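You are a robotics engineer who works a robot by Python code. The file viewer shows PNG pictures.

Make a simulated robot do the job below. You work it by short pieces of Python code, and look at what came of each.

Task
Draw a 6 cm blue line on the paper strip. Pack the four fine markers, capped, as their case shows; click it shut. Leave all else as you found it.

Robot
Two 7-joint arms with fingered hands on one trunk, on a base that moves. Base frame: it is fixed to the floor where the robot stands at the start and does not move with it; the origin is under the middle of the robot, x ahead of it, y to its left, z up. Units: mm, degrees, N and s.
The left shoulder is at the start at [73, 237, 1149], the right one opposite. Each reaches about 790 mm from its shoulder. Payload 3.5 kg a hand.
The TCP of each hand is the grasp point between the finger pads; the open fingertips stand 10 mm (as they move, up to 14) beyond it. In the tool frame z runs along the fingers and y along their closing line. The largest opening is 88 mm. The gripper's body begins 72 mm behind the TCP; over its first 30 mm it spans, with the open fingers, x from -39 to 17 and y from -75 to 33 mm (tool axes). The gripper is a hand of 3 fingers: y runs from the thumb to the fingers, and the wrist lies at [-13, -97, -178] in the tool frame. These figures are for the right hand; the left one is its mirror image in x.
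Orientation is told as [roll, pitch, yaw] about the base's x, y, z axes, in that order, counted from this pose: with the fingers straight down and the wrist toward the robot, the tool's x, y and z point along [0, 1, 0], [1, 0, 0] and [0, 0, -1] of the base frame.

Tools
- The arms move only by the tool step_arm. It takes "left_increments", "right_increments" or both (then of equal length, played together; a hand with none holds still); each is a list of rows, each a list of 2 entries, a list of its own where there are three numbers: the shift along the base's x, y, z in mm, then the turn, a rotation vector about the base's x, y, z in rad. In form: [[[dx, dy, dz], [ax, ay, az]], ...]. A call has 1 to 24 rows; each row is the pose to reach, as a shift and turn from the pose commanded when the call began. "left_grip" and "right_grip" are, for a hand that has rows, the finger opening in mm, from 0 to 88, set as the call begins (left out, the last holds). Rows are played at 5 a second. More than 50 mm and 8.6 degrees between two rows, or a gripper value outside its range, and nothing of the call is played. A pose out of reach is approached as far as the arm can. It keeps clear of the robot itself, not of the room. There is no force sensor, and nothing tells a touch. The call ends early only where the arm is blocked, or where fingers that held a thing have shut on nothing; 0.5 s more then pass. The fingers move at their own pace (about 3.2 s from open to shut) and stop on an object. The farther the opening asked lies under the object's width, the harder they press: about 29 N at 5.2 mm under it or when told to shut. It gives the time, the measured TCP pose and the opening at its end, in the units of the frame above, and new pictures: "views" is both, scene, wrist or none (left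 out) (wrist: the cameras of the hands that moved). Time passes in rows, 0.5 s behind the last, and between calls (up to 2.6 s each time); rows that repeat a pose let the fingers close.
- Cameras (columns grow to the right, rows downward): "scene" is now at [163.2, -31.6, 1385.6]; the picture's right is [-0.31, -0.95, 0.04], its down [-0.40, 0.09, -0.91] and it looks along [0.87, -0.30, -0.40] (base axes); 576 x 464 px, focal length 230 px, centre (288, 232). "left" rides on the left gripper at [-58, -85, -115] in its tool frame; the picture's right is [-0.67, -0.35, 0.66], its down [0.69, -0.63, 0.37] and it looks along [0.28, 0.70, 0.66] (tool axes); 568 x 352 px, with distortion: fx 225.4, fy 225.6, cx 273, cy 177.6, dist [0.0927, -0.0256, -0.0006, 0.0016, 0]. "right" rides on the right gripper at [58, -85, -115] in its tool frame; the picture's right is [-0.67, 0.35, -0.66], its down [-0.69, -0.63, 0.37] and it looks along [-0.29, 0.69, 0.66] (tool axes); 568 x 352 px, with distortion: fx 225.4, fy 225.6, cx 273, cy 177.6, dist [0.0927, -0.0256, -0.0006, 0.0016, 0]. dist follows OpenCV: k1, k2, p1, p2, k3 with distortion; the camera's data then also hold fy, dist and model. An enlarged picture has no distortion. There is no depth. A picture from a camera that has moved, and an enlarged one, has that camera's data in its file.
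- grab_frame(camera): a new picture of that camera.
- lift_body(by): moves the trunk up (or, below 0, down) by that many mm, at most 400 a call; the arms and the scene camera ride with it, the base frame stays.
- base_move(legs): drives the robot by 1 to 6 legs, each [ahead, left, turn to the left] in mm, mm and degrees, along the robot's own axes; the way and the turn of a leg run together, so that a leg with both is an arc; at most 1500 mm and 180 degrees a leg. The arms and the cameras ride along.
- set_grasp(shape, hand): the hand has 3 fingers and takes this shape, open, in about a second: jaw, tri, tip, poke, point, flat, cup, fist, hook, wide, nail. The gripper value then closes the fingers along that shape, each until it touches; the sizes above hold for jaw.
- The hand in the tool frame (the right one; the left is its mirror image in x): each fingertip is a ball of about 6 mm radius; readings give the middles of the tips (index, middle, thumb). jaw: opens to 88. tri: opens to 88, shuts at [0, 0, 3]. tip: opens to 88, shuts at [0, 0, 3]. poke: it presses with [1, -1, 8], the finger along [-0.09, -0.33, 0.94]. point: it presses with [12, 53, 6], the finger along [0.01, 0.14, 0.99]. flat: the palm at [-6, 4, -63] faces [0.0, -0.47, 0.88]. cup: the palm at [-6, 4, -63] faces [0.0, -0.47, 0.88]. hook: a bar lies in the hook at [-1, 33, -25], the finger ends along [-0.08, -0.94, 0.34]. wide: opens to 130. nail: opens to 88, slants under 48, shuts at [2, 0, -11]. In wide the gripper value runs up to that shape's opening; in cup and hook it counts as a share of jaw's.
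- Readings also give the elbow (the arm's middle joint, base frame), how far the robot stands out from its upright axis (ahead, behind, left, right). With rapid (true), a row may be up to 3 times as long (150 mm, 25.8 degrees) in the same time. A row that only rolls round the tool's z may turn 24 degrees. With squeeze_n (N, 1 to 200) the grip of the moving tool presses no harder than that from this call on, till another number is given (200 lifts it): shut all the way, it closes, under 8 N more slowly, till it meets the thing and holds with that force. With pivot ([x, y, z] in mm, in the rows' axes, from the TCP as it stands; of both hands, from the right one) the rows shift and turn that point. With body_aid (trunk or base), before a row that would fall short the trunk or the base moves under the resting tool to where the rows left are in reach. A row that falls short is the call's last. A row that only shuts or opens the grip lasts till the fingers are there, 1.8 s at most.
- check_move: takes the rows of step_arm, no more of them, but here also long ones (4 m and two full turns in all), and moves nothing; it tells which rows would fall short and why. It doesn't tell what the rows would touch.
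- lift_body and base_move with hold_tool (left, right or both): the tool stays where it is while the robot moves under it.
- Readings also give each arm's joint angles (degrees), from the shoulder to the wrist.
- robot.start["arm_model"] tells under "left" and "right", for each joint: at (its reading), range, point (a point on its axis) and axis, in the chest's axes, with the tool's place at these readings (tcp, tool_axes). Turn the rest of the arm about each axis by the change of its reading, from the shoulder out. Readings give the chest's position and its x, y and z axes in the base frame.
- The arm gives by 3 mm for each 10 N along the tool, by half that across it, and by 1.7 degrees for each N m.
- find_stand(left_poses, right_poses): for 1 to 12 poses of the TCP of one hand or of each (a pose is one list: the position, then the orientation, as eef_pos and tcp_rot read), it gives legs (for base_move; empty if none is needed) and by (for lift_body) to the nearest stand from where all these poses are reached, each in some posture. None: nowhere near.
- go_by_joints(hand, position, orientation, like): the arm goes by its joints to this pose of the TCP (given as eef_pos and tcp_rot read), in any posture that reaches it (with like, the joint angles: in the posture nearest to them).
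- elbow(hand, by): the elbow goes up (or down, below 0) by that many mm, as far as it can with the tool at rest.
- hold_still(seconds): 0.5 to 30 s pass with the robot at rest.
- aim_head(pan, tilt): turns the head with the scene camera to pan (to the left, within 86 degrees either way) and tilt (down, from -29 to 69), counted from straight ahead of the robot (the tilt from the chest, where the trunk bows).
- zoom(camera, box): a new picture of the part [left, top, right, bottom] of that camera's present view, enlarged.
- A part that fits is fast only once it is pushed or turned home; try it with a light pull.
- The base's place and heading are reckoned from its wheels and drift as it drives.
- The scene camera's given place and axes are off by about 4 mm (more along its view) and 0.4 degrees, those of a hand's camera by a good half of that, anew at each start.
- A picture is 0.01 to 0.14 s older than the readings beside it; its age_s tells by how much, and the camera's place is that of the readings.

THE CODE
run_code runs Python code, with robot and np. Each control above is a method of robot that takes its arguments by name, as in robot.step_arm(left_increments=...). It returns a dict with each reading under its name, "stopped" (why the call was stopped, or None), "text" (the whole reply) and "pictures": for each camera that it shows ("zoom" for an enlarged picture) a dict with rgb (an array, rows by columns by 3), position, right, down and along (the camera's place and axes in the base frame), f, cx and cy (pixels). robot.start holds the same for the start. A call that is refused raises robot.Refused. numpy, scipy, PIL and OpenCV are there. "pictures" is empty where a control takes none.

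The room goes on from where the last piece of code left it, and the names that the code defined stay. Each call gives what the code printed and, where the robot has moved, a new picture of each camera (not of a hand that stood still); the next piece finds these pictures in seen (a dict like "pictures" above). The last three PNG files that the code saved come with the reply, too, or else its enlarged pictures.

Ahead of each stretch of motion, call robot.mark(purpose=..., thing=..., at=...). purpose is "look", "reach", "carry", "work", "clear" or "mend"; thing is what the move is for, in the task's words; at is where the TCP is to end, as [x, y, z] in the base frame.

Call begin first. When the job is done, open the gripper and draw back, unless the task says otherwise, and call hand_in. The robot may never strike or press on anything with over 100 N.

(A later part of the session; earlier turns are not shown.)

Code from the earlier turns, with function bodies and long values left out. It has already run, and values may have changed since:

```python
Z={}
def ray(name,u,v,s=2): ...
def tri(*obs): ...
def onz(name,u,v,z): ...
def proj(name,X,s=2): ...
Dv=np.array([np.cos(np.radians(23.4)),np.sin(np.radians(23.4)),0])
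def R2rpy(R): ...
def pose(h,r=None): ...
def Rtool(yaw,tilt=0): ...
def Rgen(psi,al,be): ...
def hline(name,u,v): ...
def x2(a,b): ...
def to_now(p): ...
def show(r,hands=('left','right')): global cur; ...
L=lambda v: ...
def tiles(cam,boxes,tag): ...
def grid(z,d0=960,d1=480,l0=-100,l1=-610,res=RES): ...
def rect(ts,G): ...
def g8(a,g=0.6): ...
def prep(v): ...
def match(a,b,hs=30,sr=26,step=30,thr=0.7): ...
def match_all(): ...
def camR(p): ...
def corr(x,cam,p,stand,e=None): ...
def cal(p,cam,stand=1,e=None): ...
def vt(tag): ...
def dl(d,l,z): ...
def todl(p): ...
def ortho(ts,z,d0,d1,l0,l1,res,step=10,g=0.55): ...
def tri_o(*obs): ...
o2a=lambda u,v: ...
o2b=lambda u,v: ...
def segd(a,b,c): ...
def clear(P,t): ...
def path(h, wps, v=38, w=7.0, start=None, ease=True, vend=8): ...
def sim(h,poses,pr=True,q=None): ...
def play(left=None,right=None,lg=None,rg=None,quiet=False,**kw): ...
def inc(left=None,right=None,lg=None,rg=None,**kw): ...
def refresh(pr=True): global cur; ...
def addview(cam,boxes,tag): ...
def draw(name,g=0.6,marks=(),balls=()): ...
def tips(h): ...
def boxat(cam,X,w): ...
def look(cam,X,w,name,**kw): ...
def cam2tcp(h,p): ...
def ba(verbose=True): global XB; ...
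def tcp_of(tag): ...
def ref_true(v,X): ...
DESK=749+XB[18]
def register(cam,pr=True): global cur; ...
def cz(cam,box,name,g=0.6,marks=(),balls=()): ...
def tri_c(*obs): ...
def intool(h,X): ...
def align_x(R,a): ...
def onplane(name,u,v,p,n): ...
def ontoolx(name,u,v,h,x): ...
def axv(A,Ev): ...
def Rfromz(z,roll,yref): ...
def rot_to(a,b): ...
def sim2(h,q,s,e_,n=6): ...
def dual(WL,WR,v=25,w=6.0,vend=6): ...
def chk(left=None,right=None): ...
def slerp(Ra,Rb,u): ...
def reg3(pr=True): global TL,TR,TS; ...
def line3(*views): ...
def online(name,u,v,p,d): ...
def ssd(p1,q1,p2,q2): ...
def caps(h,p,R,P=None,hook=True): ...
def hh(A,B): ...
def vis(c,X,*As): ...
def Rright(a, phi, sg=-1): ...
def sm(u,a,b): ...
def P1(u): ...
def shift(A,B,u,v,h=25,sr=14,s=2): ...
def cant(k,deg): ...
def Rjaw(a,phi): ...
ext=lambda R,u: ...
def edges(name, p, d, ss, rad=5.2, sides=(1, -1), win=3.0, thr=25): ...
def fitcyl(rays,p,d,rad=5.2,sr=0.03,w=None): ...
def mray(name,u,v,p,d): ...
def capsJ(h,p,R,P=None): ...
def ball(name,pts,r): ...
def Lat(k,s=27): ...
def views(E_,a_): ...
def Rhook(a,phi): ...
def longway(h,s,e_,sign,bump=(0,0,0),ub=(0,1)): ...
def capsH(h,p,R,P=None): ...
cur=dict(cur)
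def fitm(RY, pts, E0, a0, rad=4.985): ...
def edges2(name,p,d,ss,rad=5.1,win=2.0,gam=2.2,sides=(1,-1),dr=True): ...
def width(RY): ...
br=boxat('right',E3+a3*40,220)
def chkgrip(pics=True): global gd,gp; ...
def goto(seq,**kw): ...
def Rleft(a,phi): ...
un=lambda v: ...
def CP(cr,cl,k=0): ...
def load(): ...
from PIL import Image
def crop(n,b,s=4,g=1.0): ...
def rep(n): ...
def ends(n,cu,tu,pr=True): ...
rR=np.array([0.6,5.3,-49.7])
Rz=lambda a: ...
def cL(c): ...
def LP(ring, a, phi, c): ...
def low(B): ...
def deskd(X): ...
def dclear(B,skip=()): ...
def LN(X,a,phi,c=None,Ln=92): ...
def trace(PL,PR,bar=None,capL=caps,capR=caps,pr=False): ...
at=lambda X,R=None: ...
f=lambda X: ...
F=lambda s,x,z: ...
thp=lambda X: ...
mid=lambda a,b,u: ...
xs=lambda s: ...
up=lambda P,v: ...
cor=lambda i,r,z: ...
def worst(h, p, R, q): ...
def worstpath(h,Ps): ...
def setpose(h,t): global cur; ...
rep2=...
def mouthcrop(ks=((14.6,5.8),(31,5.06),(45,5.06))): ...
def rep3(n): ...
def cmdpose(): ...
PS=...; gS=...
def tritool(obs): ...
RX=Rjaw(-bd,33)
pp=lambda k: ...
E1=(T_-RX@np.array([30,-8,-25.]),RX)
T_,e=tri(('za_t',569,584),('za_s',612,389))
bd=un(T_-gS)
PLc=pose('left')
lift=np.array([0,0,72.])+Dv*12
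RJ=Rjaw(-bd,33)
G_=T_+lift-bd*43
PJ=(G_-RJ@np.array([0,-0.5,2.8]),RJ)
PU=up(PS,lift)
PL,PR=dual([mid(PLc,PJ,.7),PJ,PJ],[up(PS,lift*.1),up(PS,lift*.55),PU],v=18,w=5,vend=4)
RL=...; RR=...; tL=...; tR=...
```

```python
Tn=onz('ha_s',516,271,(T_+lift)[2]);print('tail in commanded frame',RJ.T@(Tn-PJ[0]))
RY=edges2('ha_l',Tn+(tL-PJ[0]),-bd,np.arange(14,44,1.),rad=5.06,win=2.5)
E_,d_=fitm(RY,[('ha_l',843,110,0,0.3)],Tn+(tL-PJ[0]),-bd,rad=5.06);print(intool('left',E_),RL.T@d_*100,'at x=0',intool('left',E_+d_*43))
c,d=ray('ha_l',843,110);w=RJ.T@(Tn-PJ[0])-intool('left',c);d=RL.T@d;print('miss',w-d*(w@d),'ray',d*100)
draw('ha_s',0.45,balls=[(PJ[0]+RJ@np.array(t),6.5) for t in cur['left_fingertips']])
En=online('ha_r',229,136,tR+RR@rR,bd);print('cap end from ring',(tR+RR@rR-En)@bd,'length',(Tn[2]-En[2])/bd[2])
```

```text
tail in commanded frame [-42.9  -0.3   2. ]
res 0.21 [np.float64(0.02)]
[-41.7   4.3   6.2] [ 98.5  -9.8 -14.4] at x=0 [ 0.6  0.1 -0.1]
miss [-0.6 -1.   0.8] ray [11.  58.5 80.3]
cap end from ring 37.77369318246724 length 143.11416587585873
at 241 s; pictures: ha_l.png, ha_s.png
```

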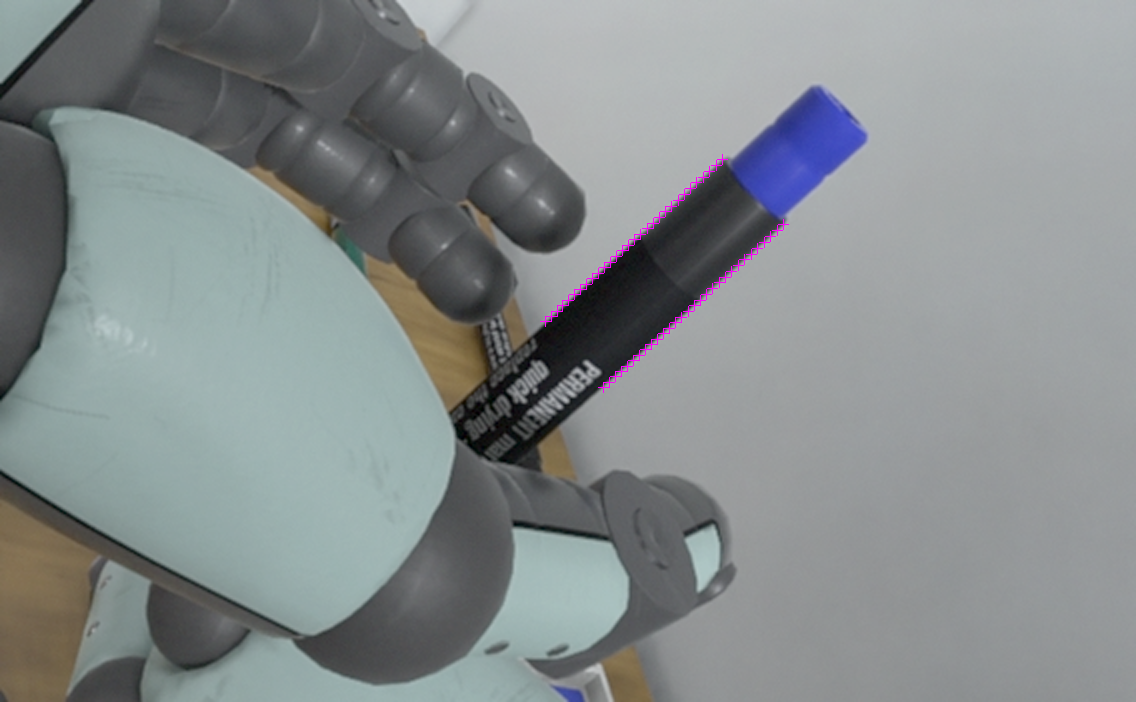

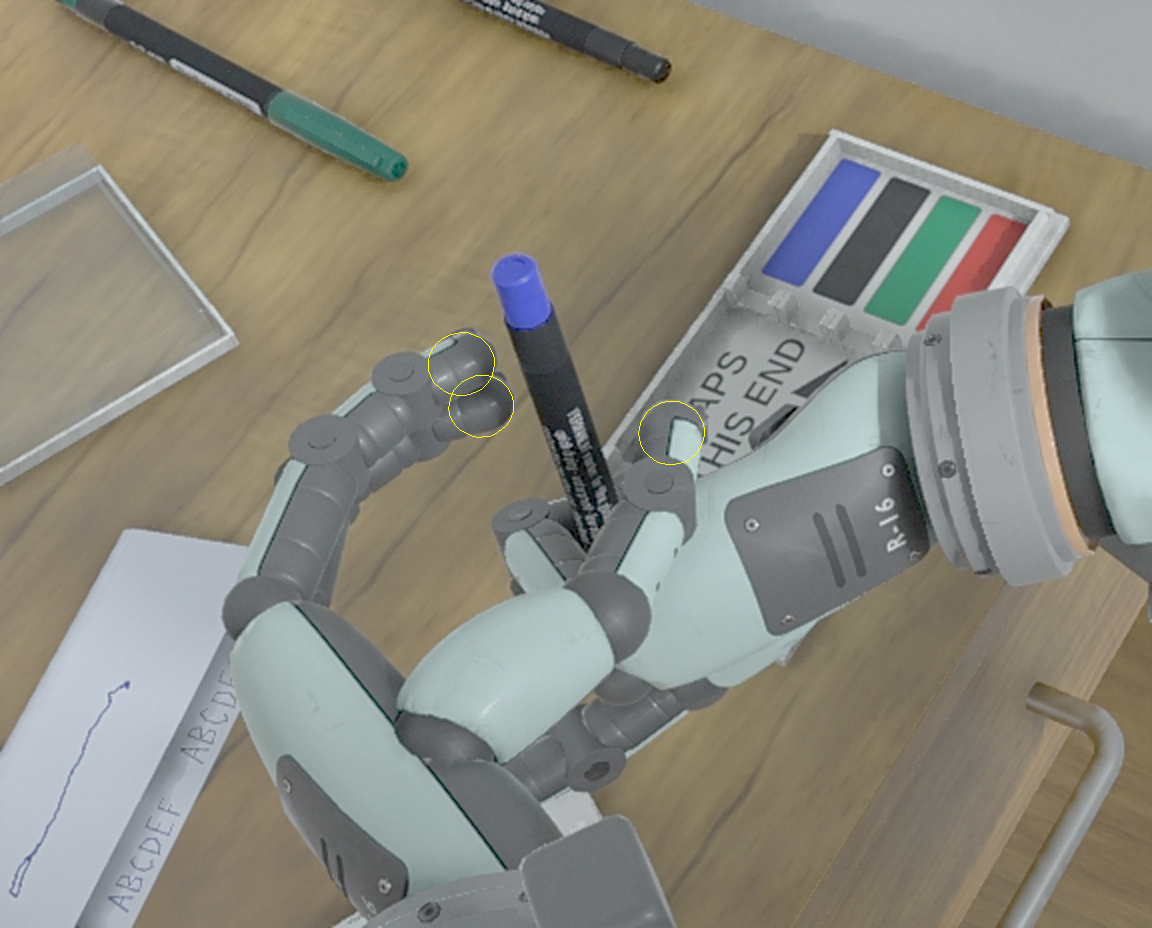

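```python
sh=RJ@np.array([0,0.7,-1.0])
robot.mark(purpose="reach",thing="blue marker",at=L(PJ[0]+sh))
inc([sh]*5,lg=0,squeeze_n=12);PJ=up(PJ,sh)
bL=boxat('left',pose('left')[0],200);cz('left',bL,'hb_l',g=0.45);cz('right',br,'hb_r',g=0.5)
w=cur['left_gripper_width']
if 4.5<w<10:
    robot.mark(purpose="work",thing="blue marker's cap, light pull",at=L(PJ[0]+bd*5))
    inc([bd*1.5,bd*3.2,bd*5]);PJ=up(PJ,bd*5);reg3(False)
    cz('left',bL,'hc_l',g=0.45);cz('right',br,'hc_r',g=0.5);look('scene',G_-bd*20,96,'hc_s',g=0.45)
    print('tail',shift(Z['hb_l']['rgb'],Z['hc_l']['rgb'],820,130,h=35,sr=50),'cap',shift(Z['hb_r']['rgb'],Z['hc_r']['rgb'],240,140,h=35,sr=50),'bg',shift(Z['hb_r']['rgb'],Z['hc_r']['rgb'],85,125,h=30,sr=30))
```

```text
t 242.2 stopped: None
  left [629.9, -141.5, 922.2] [-85.2, 2.4, 29.2] w 3.3 q [62.4, 33.7, -105.3, 111.4, 23.9, -136.7, -100.5] elb [620.1, 154.1, 1071.0] l -105 sw 93 tips [[-5.0, 6.5, 4.0], [9.3, 7.5, 4.7], [0.6, -10.0, 3.2]]
  chest [187.0, 24.9, 1206.1] [0.8566, -0.5094, -0.0826] base [191.7, 20.7, -30.8] [507.0, 264.0, 406.0, 305.0]
["left joints allow a turn about the tool's z of: [120.0, -360.0]"]
at 242 s; pictures: scene, left, hb_l.png, hb_r.png
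```

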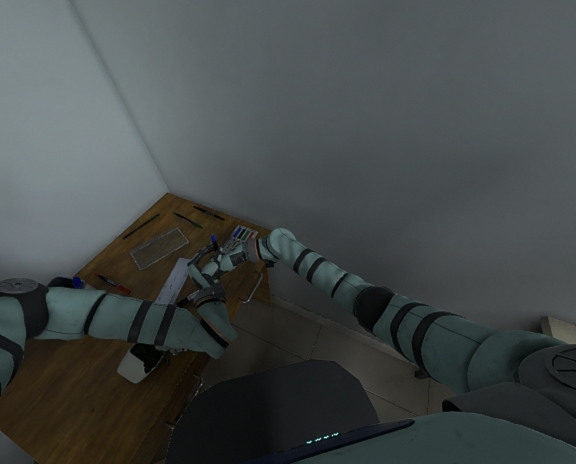

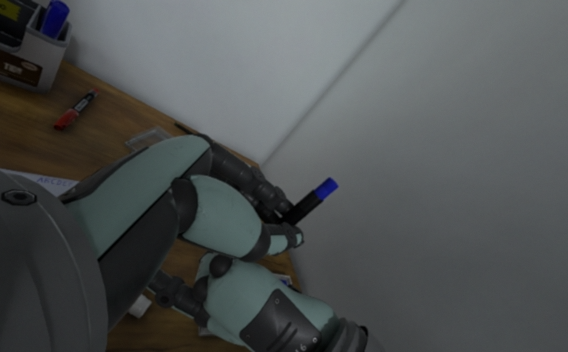

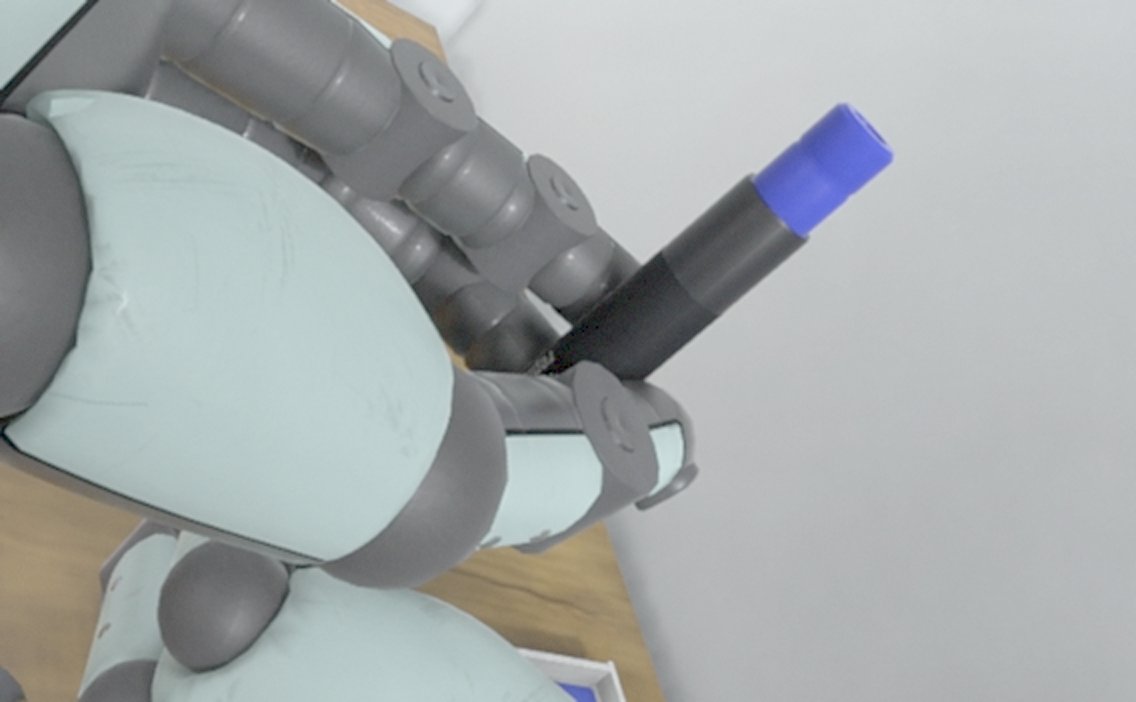

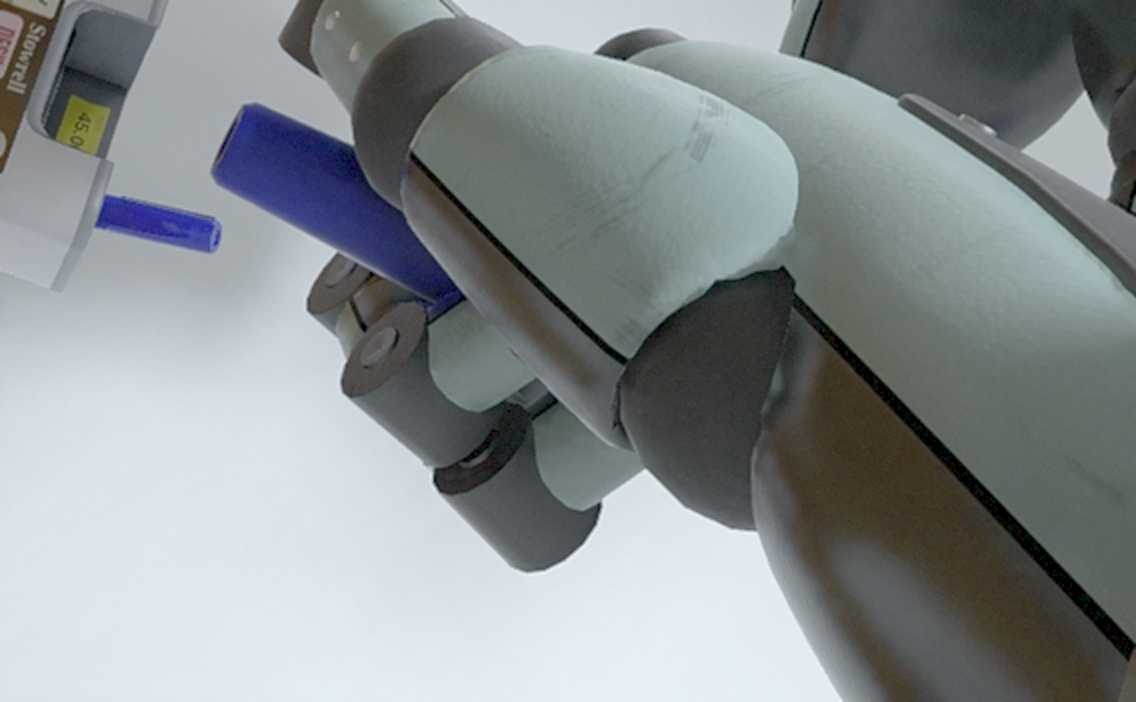

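```python
r=robot.check_move(left_increments=[[[0,0,0],[0,0,0]]]);print(r['text']);tp=np.array(r['left fingertips at the last pose, as now bent (base frame)']);print([intool('left',t) for t in tp])
reg3(False);look('scene',G_,96,'hb_s',g=0.45,balls=[(PJ[0]+RJ@np.array(t),6.5) for t in cur['left_fingertips']],marks=[PJ[0]+RJ@np.array([x,-1,3.5]) for x in (-42.5,0)])
u,v=proj(Z['hb_s'],PJ[0])/2;Image.fromarray(crop('hb_s',(int(u)-70,int(v)-85,int(u)+70,int(v)+45),7,0.45)).save('c1.png')
c,d=ray('hb_l',868,130);print([ontoolx('hb_l',868,130,'left',x) for x in (-42.5,)],[intool('left',c+d*k) for k in (140,145,150)])
```

```text
every row is in reach
left fingertips at the last pose, as now bent (base frame): [[638.0, -142.0, 927.0], [638.0, -140.0, 913.0], [623.0, -149.0, 923.0]]
[array([-5.4,  6.6,  3.9]), array([8.6, 8.2, 3.4]), array([-0.7, -9.7,  3.1])]
[array([-42.5,  -4.9,  -0.4])] [array([-42.6,  -5.6,  -1.4]), array([-42.1,  -2.7,   2.7]), array([-41.5,   0.1,   6.7])]
at 242 s; pictures: scene, hb_s.png, c1.png
```

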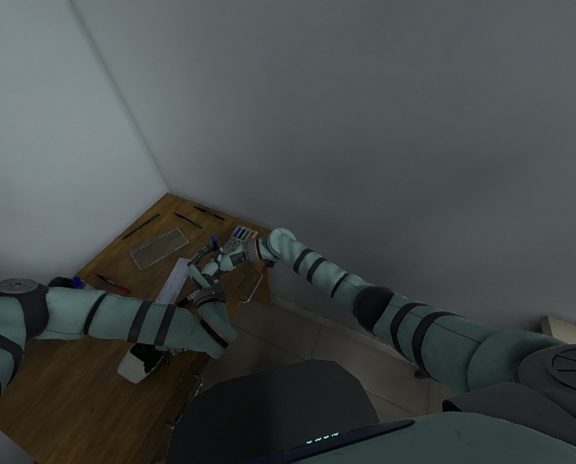

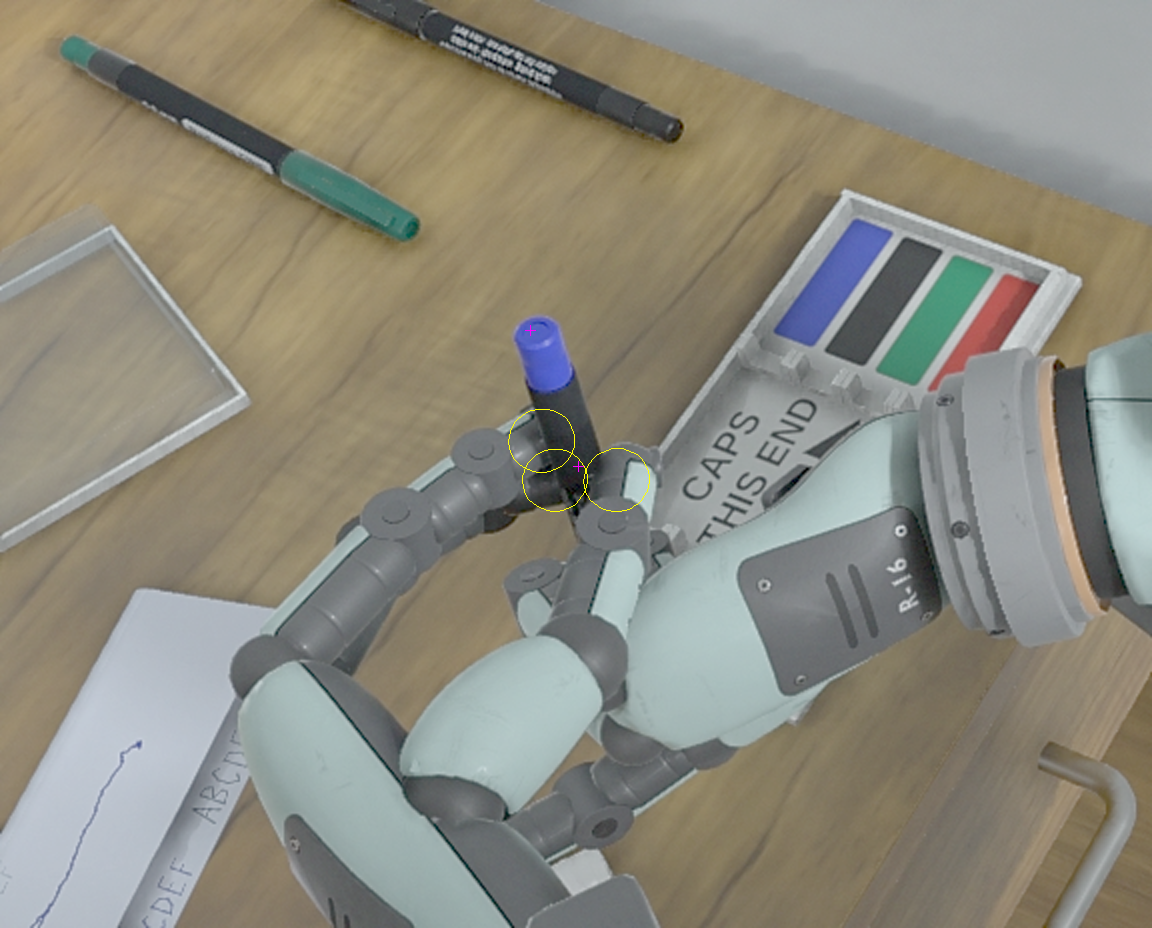

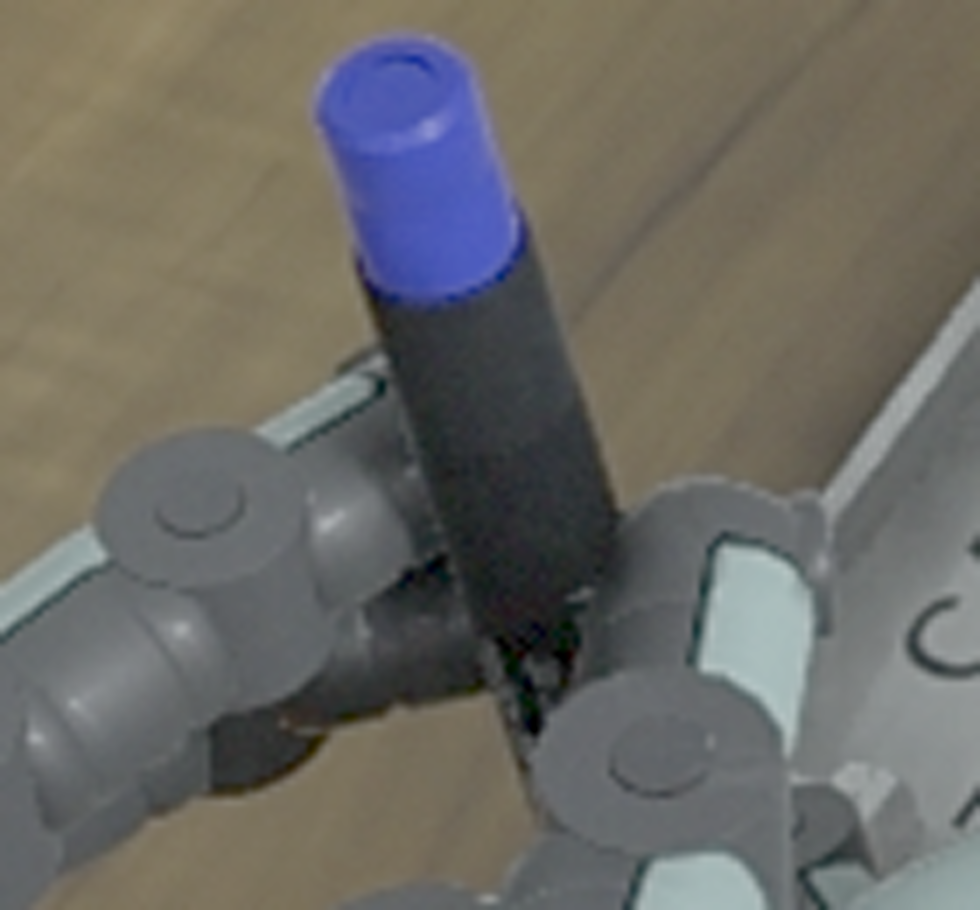

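```python
robot.mark(purpose="work",thing="blue marker's cap, light pull",at=L(PJ[0]+bd*5))
inc([bd*1.5,bd*3.2,bd*5]);PJ=up(PJ,bd*5);reg3(False)
cz('left',bL,'hc_l',g=0.45);cz('right',br,'hc_r',g=0.5);look('scene',G_,96,'hc_s',g=0.45)
print('tail',shift(Z['hb_l']['rgb'],Z['hc_l']['rgb'],845,150,h=35,sr=50),'cap',shift(Z['hb_r']['rgb'],Z['hc_r']['rgb'],240,140,h=35,sr=50),'bg',shift(Z['hb_r']['rgb'],Z['hc_r']['rgb'],85,125,h=30,sr=30))
```

```text
t 243.3 stopped: None
  left [629.6, -141.4, 927.7] [-85.2, 2.6, 29.2] w 0.8 q [62.6, 34.2, -104.8, 112.5, 24.2, -137.1, -100.9] elb [619.9, 160.1, 1074.3] l -99 sw 93 tips [[-4.4, 2.3, 3.9], [8.8, 3.0, 2.2], [1.1, -4.3, 1.0]]
  chest [187.0, 25.0, 1206.1] [0.8565, -0.5094, -0.0826] base [191.7, 20.7, -30.8] [507.0, 264.0, 408.0, 306.0]
["left joints allow a turn about the tool's z of: [120.0, -360.0]"]
tail [-48.31, 8.69, 0.13] cap [-2.31, 36.85, 0.94] bg [4.02, -1.04, 0.99]
at 243 s; pictures: scene, left, hc_l.png, hc_r.png, hc_s.png
```

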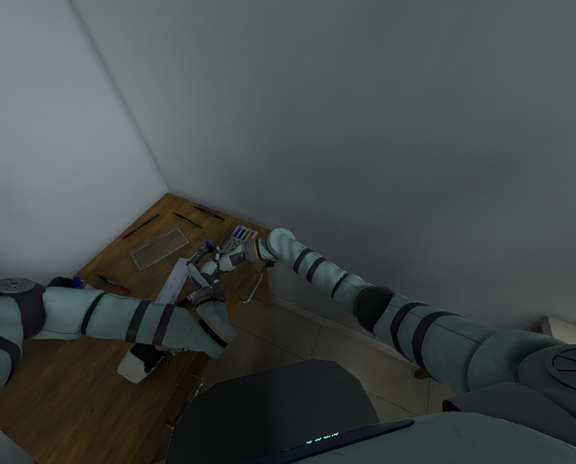

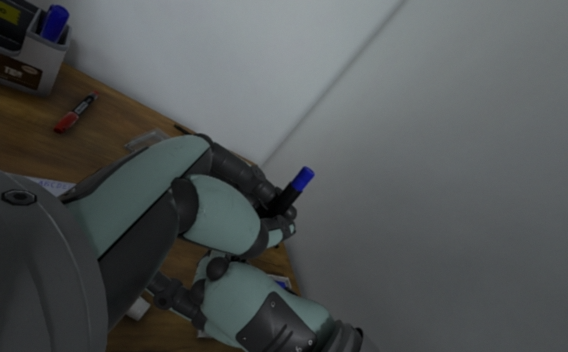

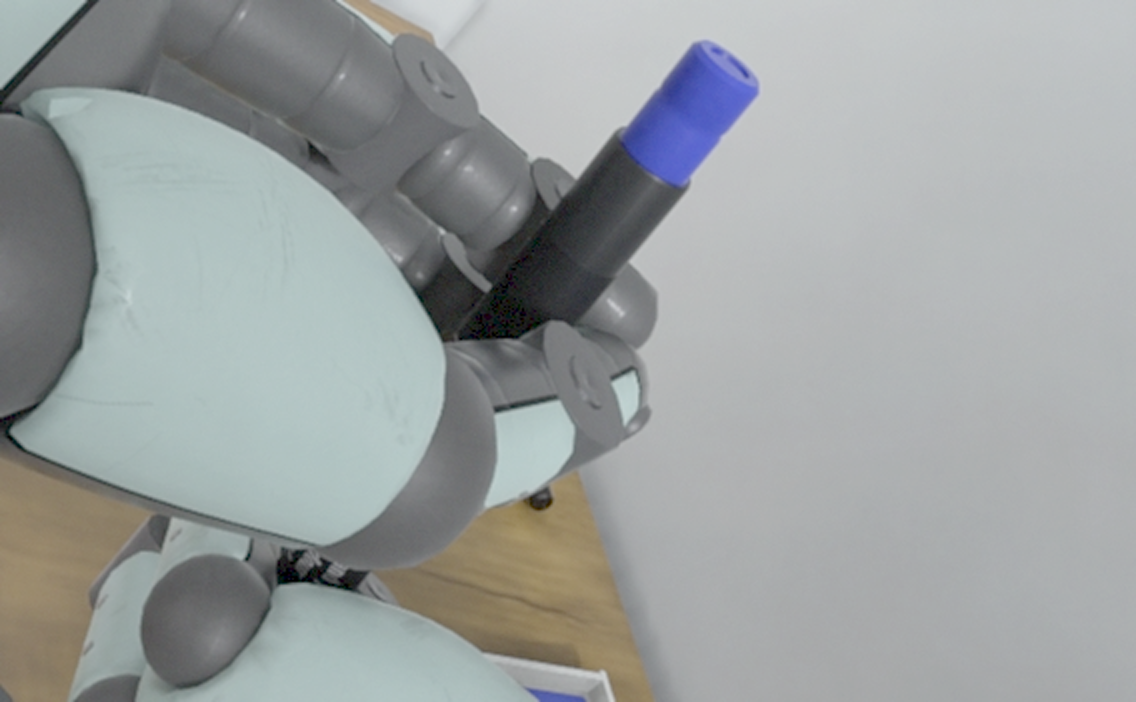

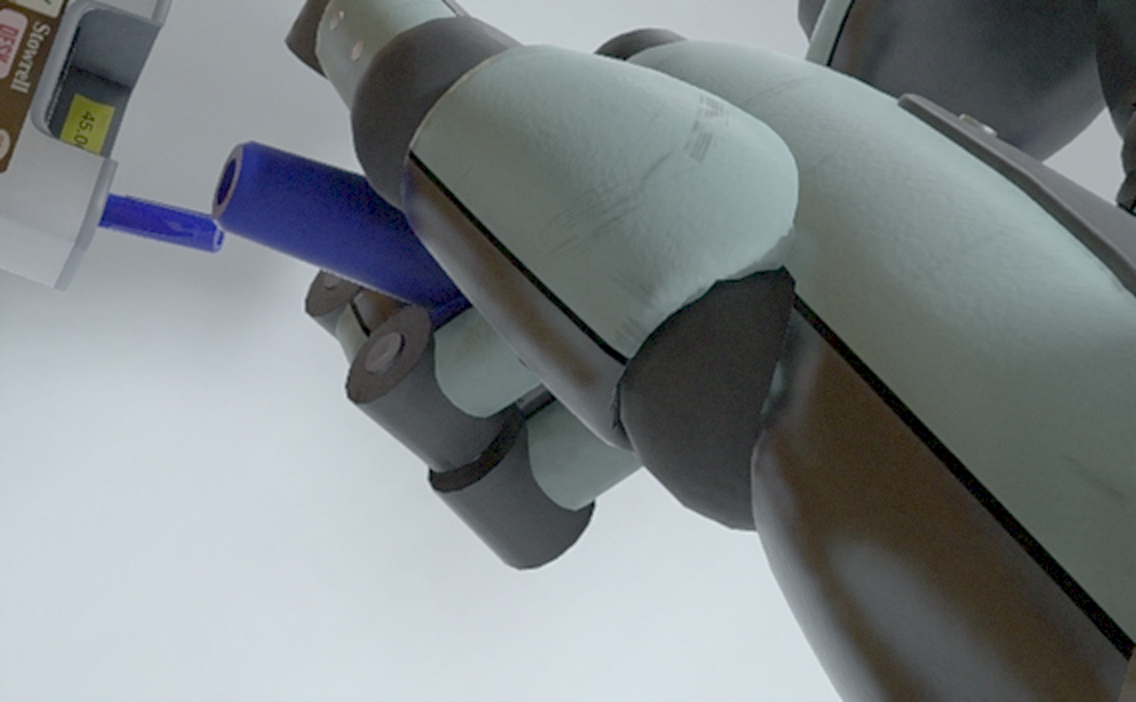

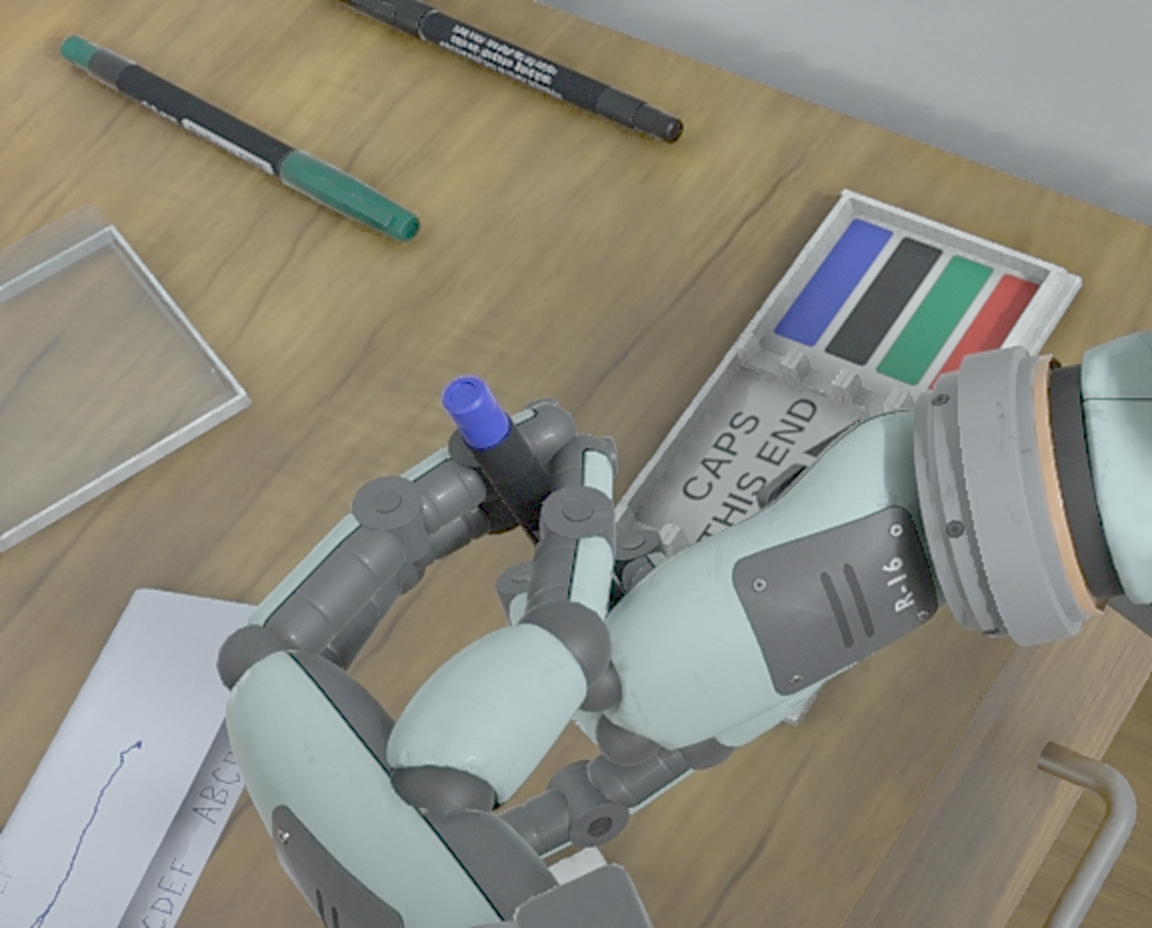

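```python
tL,RL=pose('left');tR,RR=pose('right')
def fixcam(n,dt): Z[n]=dict(Z[n]);Z[n]['position']=Z[n]['position']+dt
fixcam('hc_l',PJ[0]-tL)
Tn2,e=tri(('hc_l',728,66),('hc_s',465,396));gr=tR+RR@rR;grt=PU[0]+PU[1]@rR;b2_=un(Tn2-grt)
En=online('hc_r',229,180,gr,b2_);print('tail',Tn2,e,RJ.T@(Tn2-PJ[0]),'tail-ring',np.linalg.norm(Tn2-grt),'before',np.linalg.norm(Tn-grt),'cap end-ring',(gr-En)@b2_,'right off',tR-PU[0]);draw('hc_r',0.5,[En])
print('dir in tool',RJ.T@-b2_*100)
```

```text
tail [ 625.9 -126.   967. ] [0.4 0.4] [-37.6   2.3 -15.6] tail-ring 107.07974510954001 before 105.57739481223692 cap end-ring 36.46153380256944 right off [1.9 0.5 1.1]
dir in tool [98.3 -3.2 18.1]
at 243 s; pictures: hc_r.png
```

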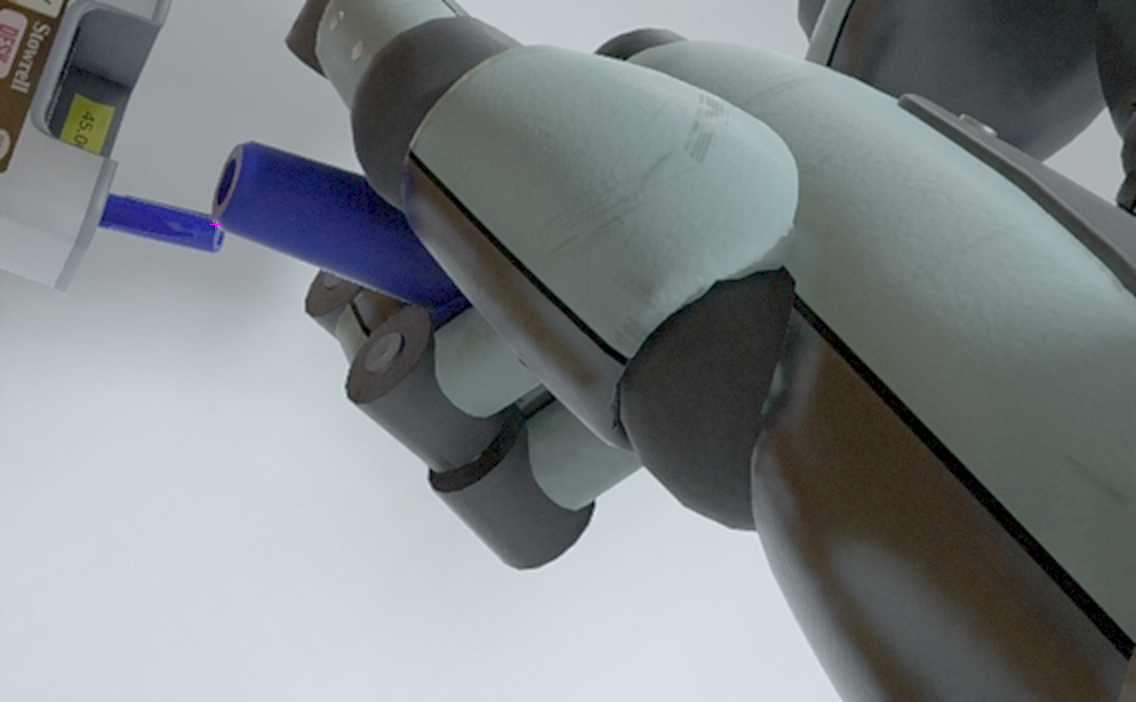

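```python
sh=RJ@np.array([3,1,-7.])
robot.mark(purpose="mend",thing="blue marker",at=L(PJ[0]+sh))
inc([sh*0,sh*0.1,sh*0.5,sh],lg=24,squeeze_n=200);PJ=up(PJ,sh);reg3(False)
def jawlook(n):
    cz('left',bL,n+'_l',g=0.45);cz('right',br,n+'_r',g=0.5);look('scene',G_,96,n+'_s',g=0.45,balls=[(PJ[0]+PJ[1]@np.array(t),6.5) for t in cur['left_fingertips']])
jawlook('hd')
```

```text
t 245.5 stopped: None
  left [627.8, -134.3, 925.2] [-85.2, 2.6, 29.2] w 23.1 q [61.7, 34.8, -105.2, 113.0, 23.4, -137.7, -100.3] elb [622.0, 163.7, 1070.6] l -97 sw 93 tips [[-6.4, 17.6, 2.7], [10.1, 18.2, 3.9], [0.4, -18.7, 2.5]]
  chest [187.0, 25.1, 1206.1] [0.8565, -0.5094, -0.0825] base [191.7, 20.7, -30.8] [507.0, 264.0, 413.0, 305.0]
["left joints allow a turn about the tool's z of: [120.0, -360.0]"]
left no match
at 245 s; pictures: scene, left, hd_l.png, hd_r.png, hd_s.png
```

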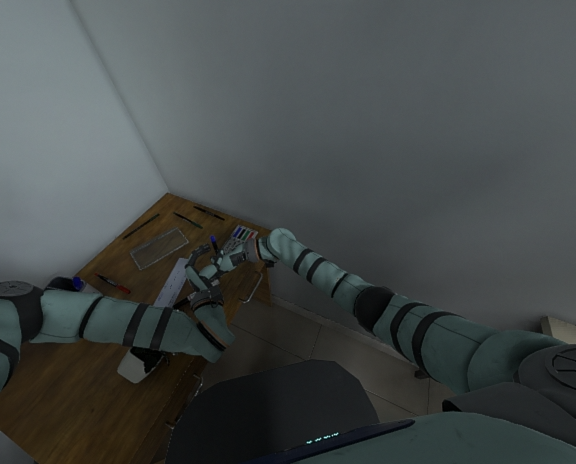

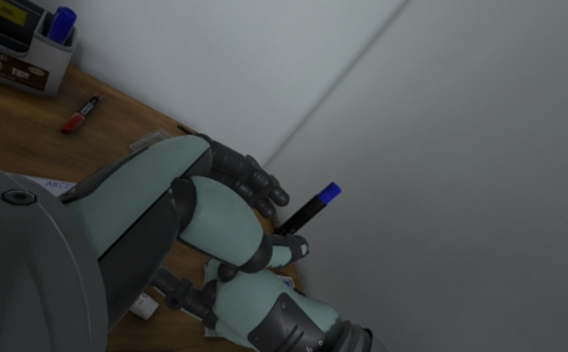

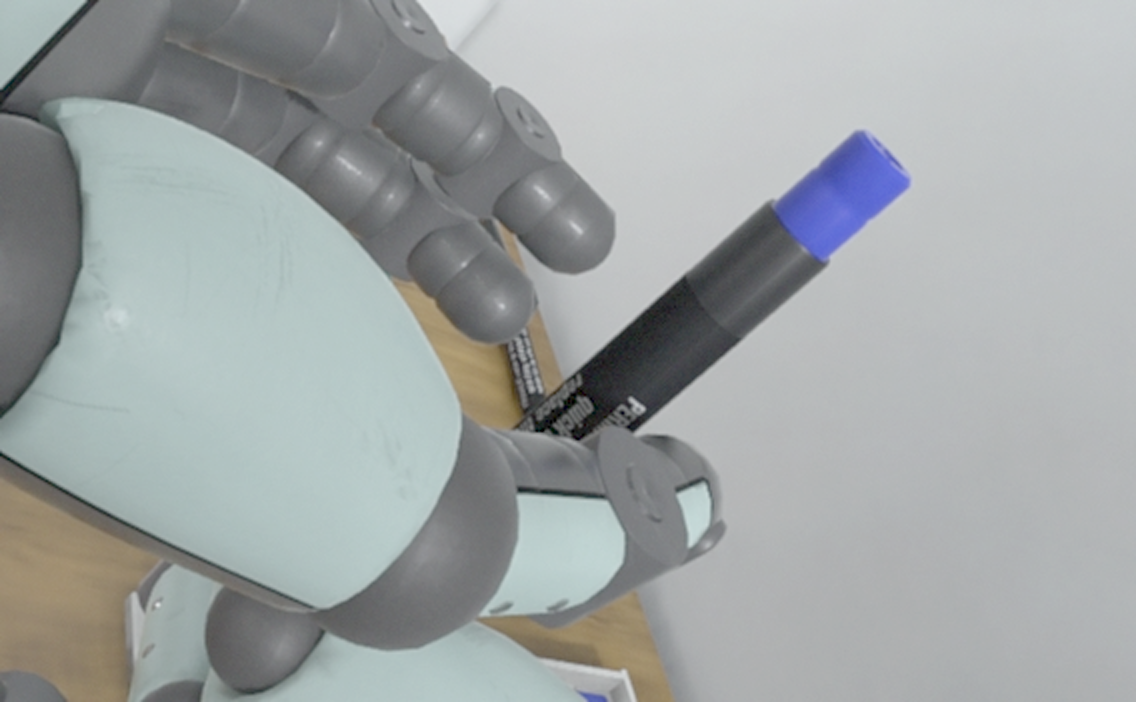

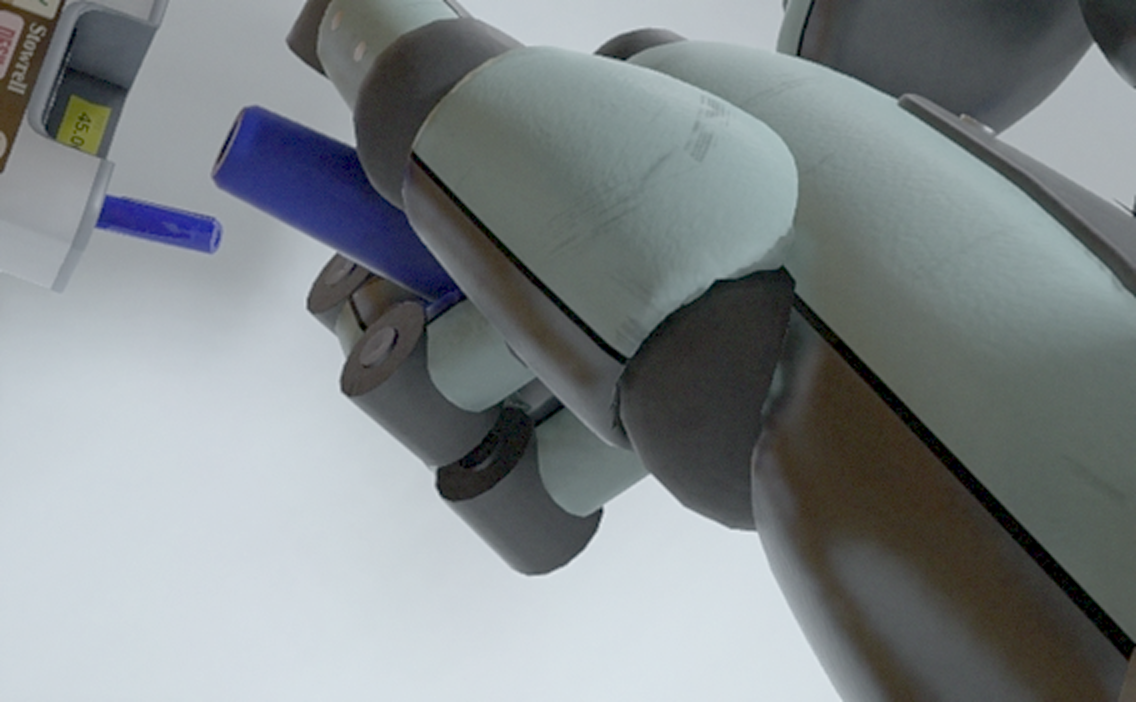

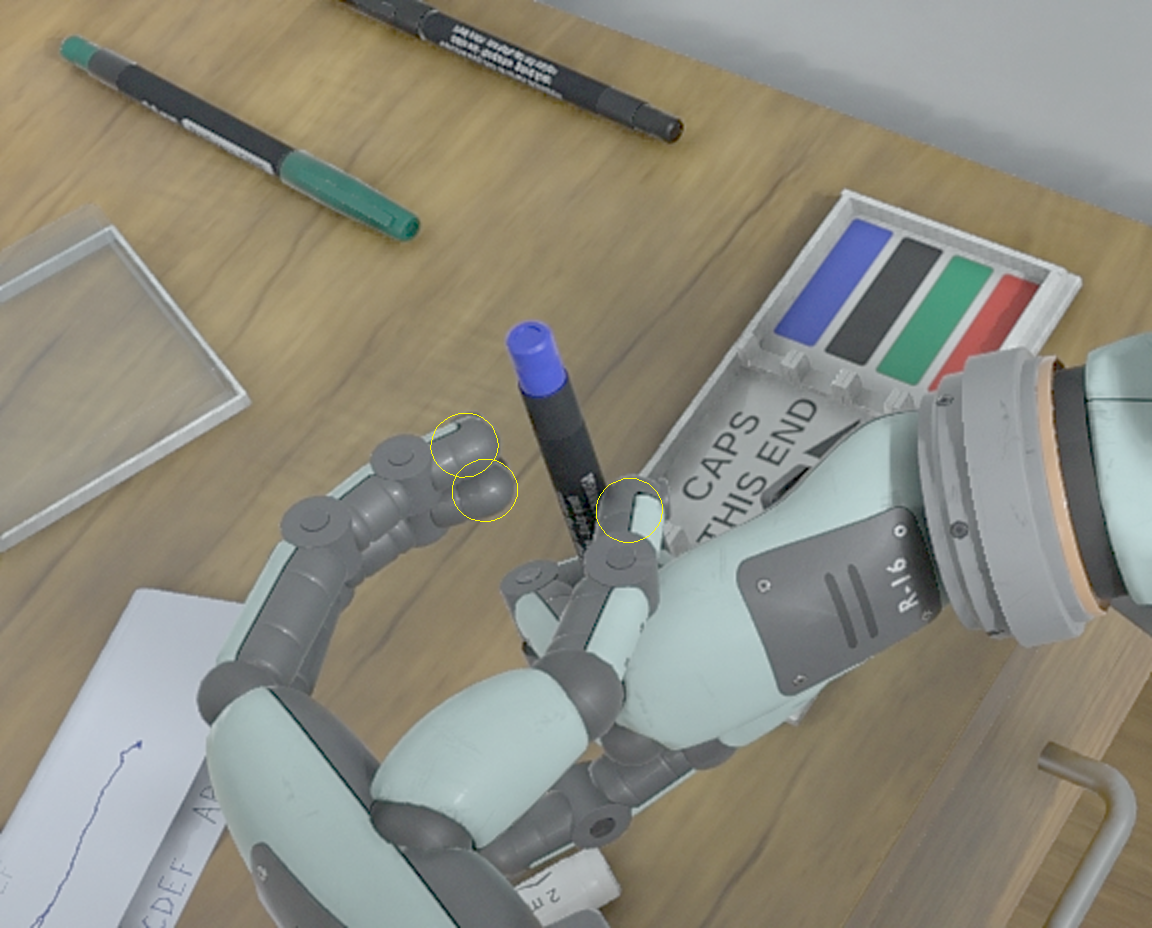

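```python
import inspect
print(PJ,PU,bd,G_,rR,bL,br)
print(pose('left'),pose('right'))
print(cur['left_fingertips'],cur['right_fingertips'])
jawlook('he')
```

```text
(array([ 625.9, -131.9,  925.9]), array([[-0.1,  0.9,  0.5],
       [ 0.1,  0.5, -0.9],
       [-1. , -0. , -0.1]])) (array([ 669.4, -127.7,  842. ]), array([[-0.4, -0.2,  0.9],
       [ 0.1,  0.9,  0.3],
       [-0.9,  0.3, -0.4]])) [ 0.1 -0.1  1. ] [ 629.1 -142.3  923.1] [  0.6   5.3 -49.7] [np.float64(182.48550828300898), np.float64(159.22709090860297), np.float64(382.485508283009), np.float64(283.17075288043395)] [np.float64(224.8505094684905), np.float64(127.09555393066807), np.float64(444.8505094684905), np.float64(263.43358209968216)]
(array([ 627.8, -134.3,  925.2]), array([[-0.1,  0.9,  0.5],
       [ 0.1,  0.5, -0.9],
       [-1. , -0. , -0.1]])) (array([ 671.3, -127.7,  842.7]), array([[-0.4, -0.2,  0.9],
       [ 0.1,  0.9,  0.3],
       [-0.9,  0.3, -0.4]]))
[[-6.4, 17.6, 2.7], [10.1, 18.2, 3.9], [0.4, -18.7, 2.5]] [[6.4, -2.0, -55.5], [-9.0, -1.7, -56.6], [32.7, 44.9, -37.0]]
at 245 s; pictures: he_l.png, he_r.png, he_s.png
```

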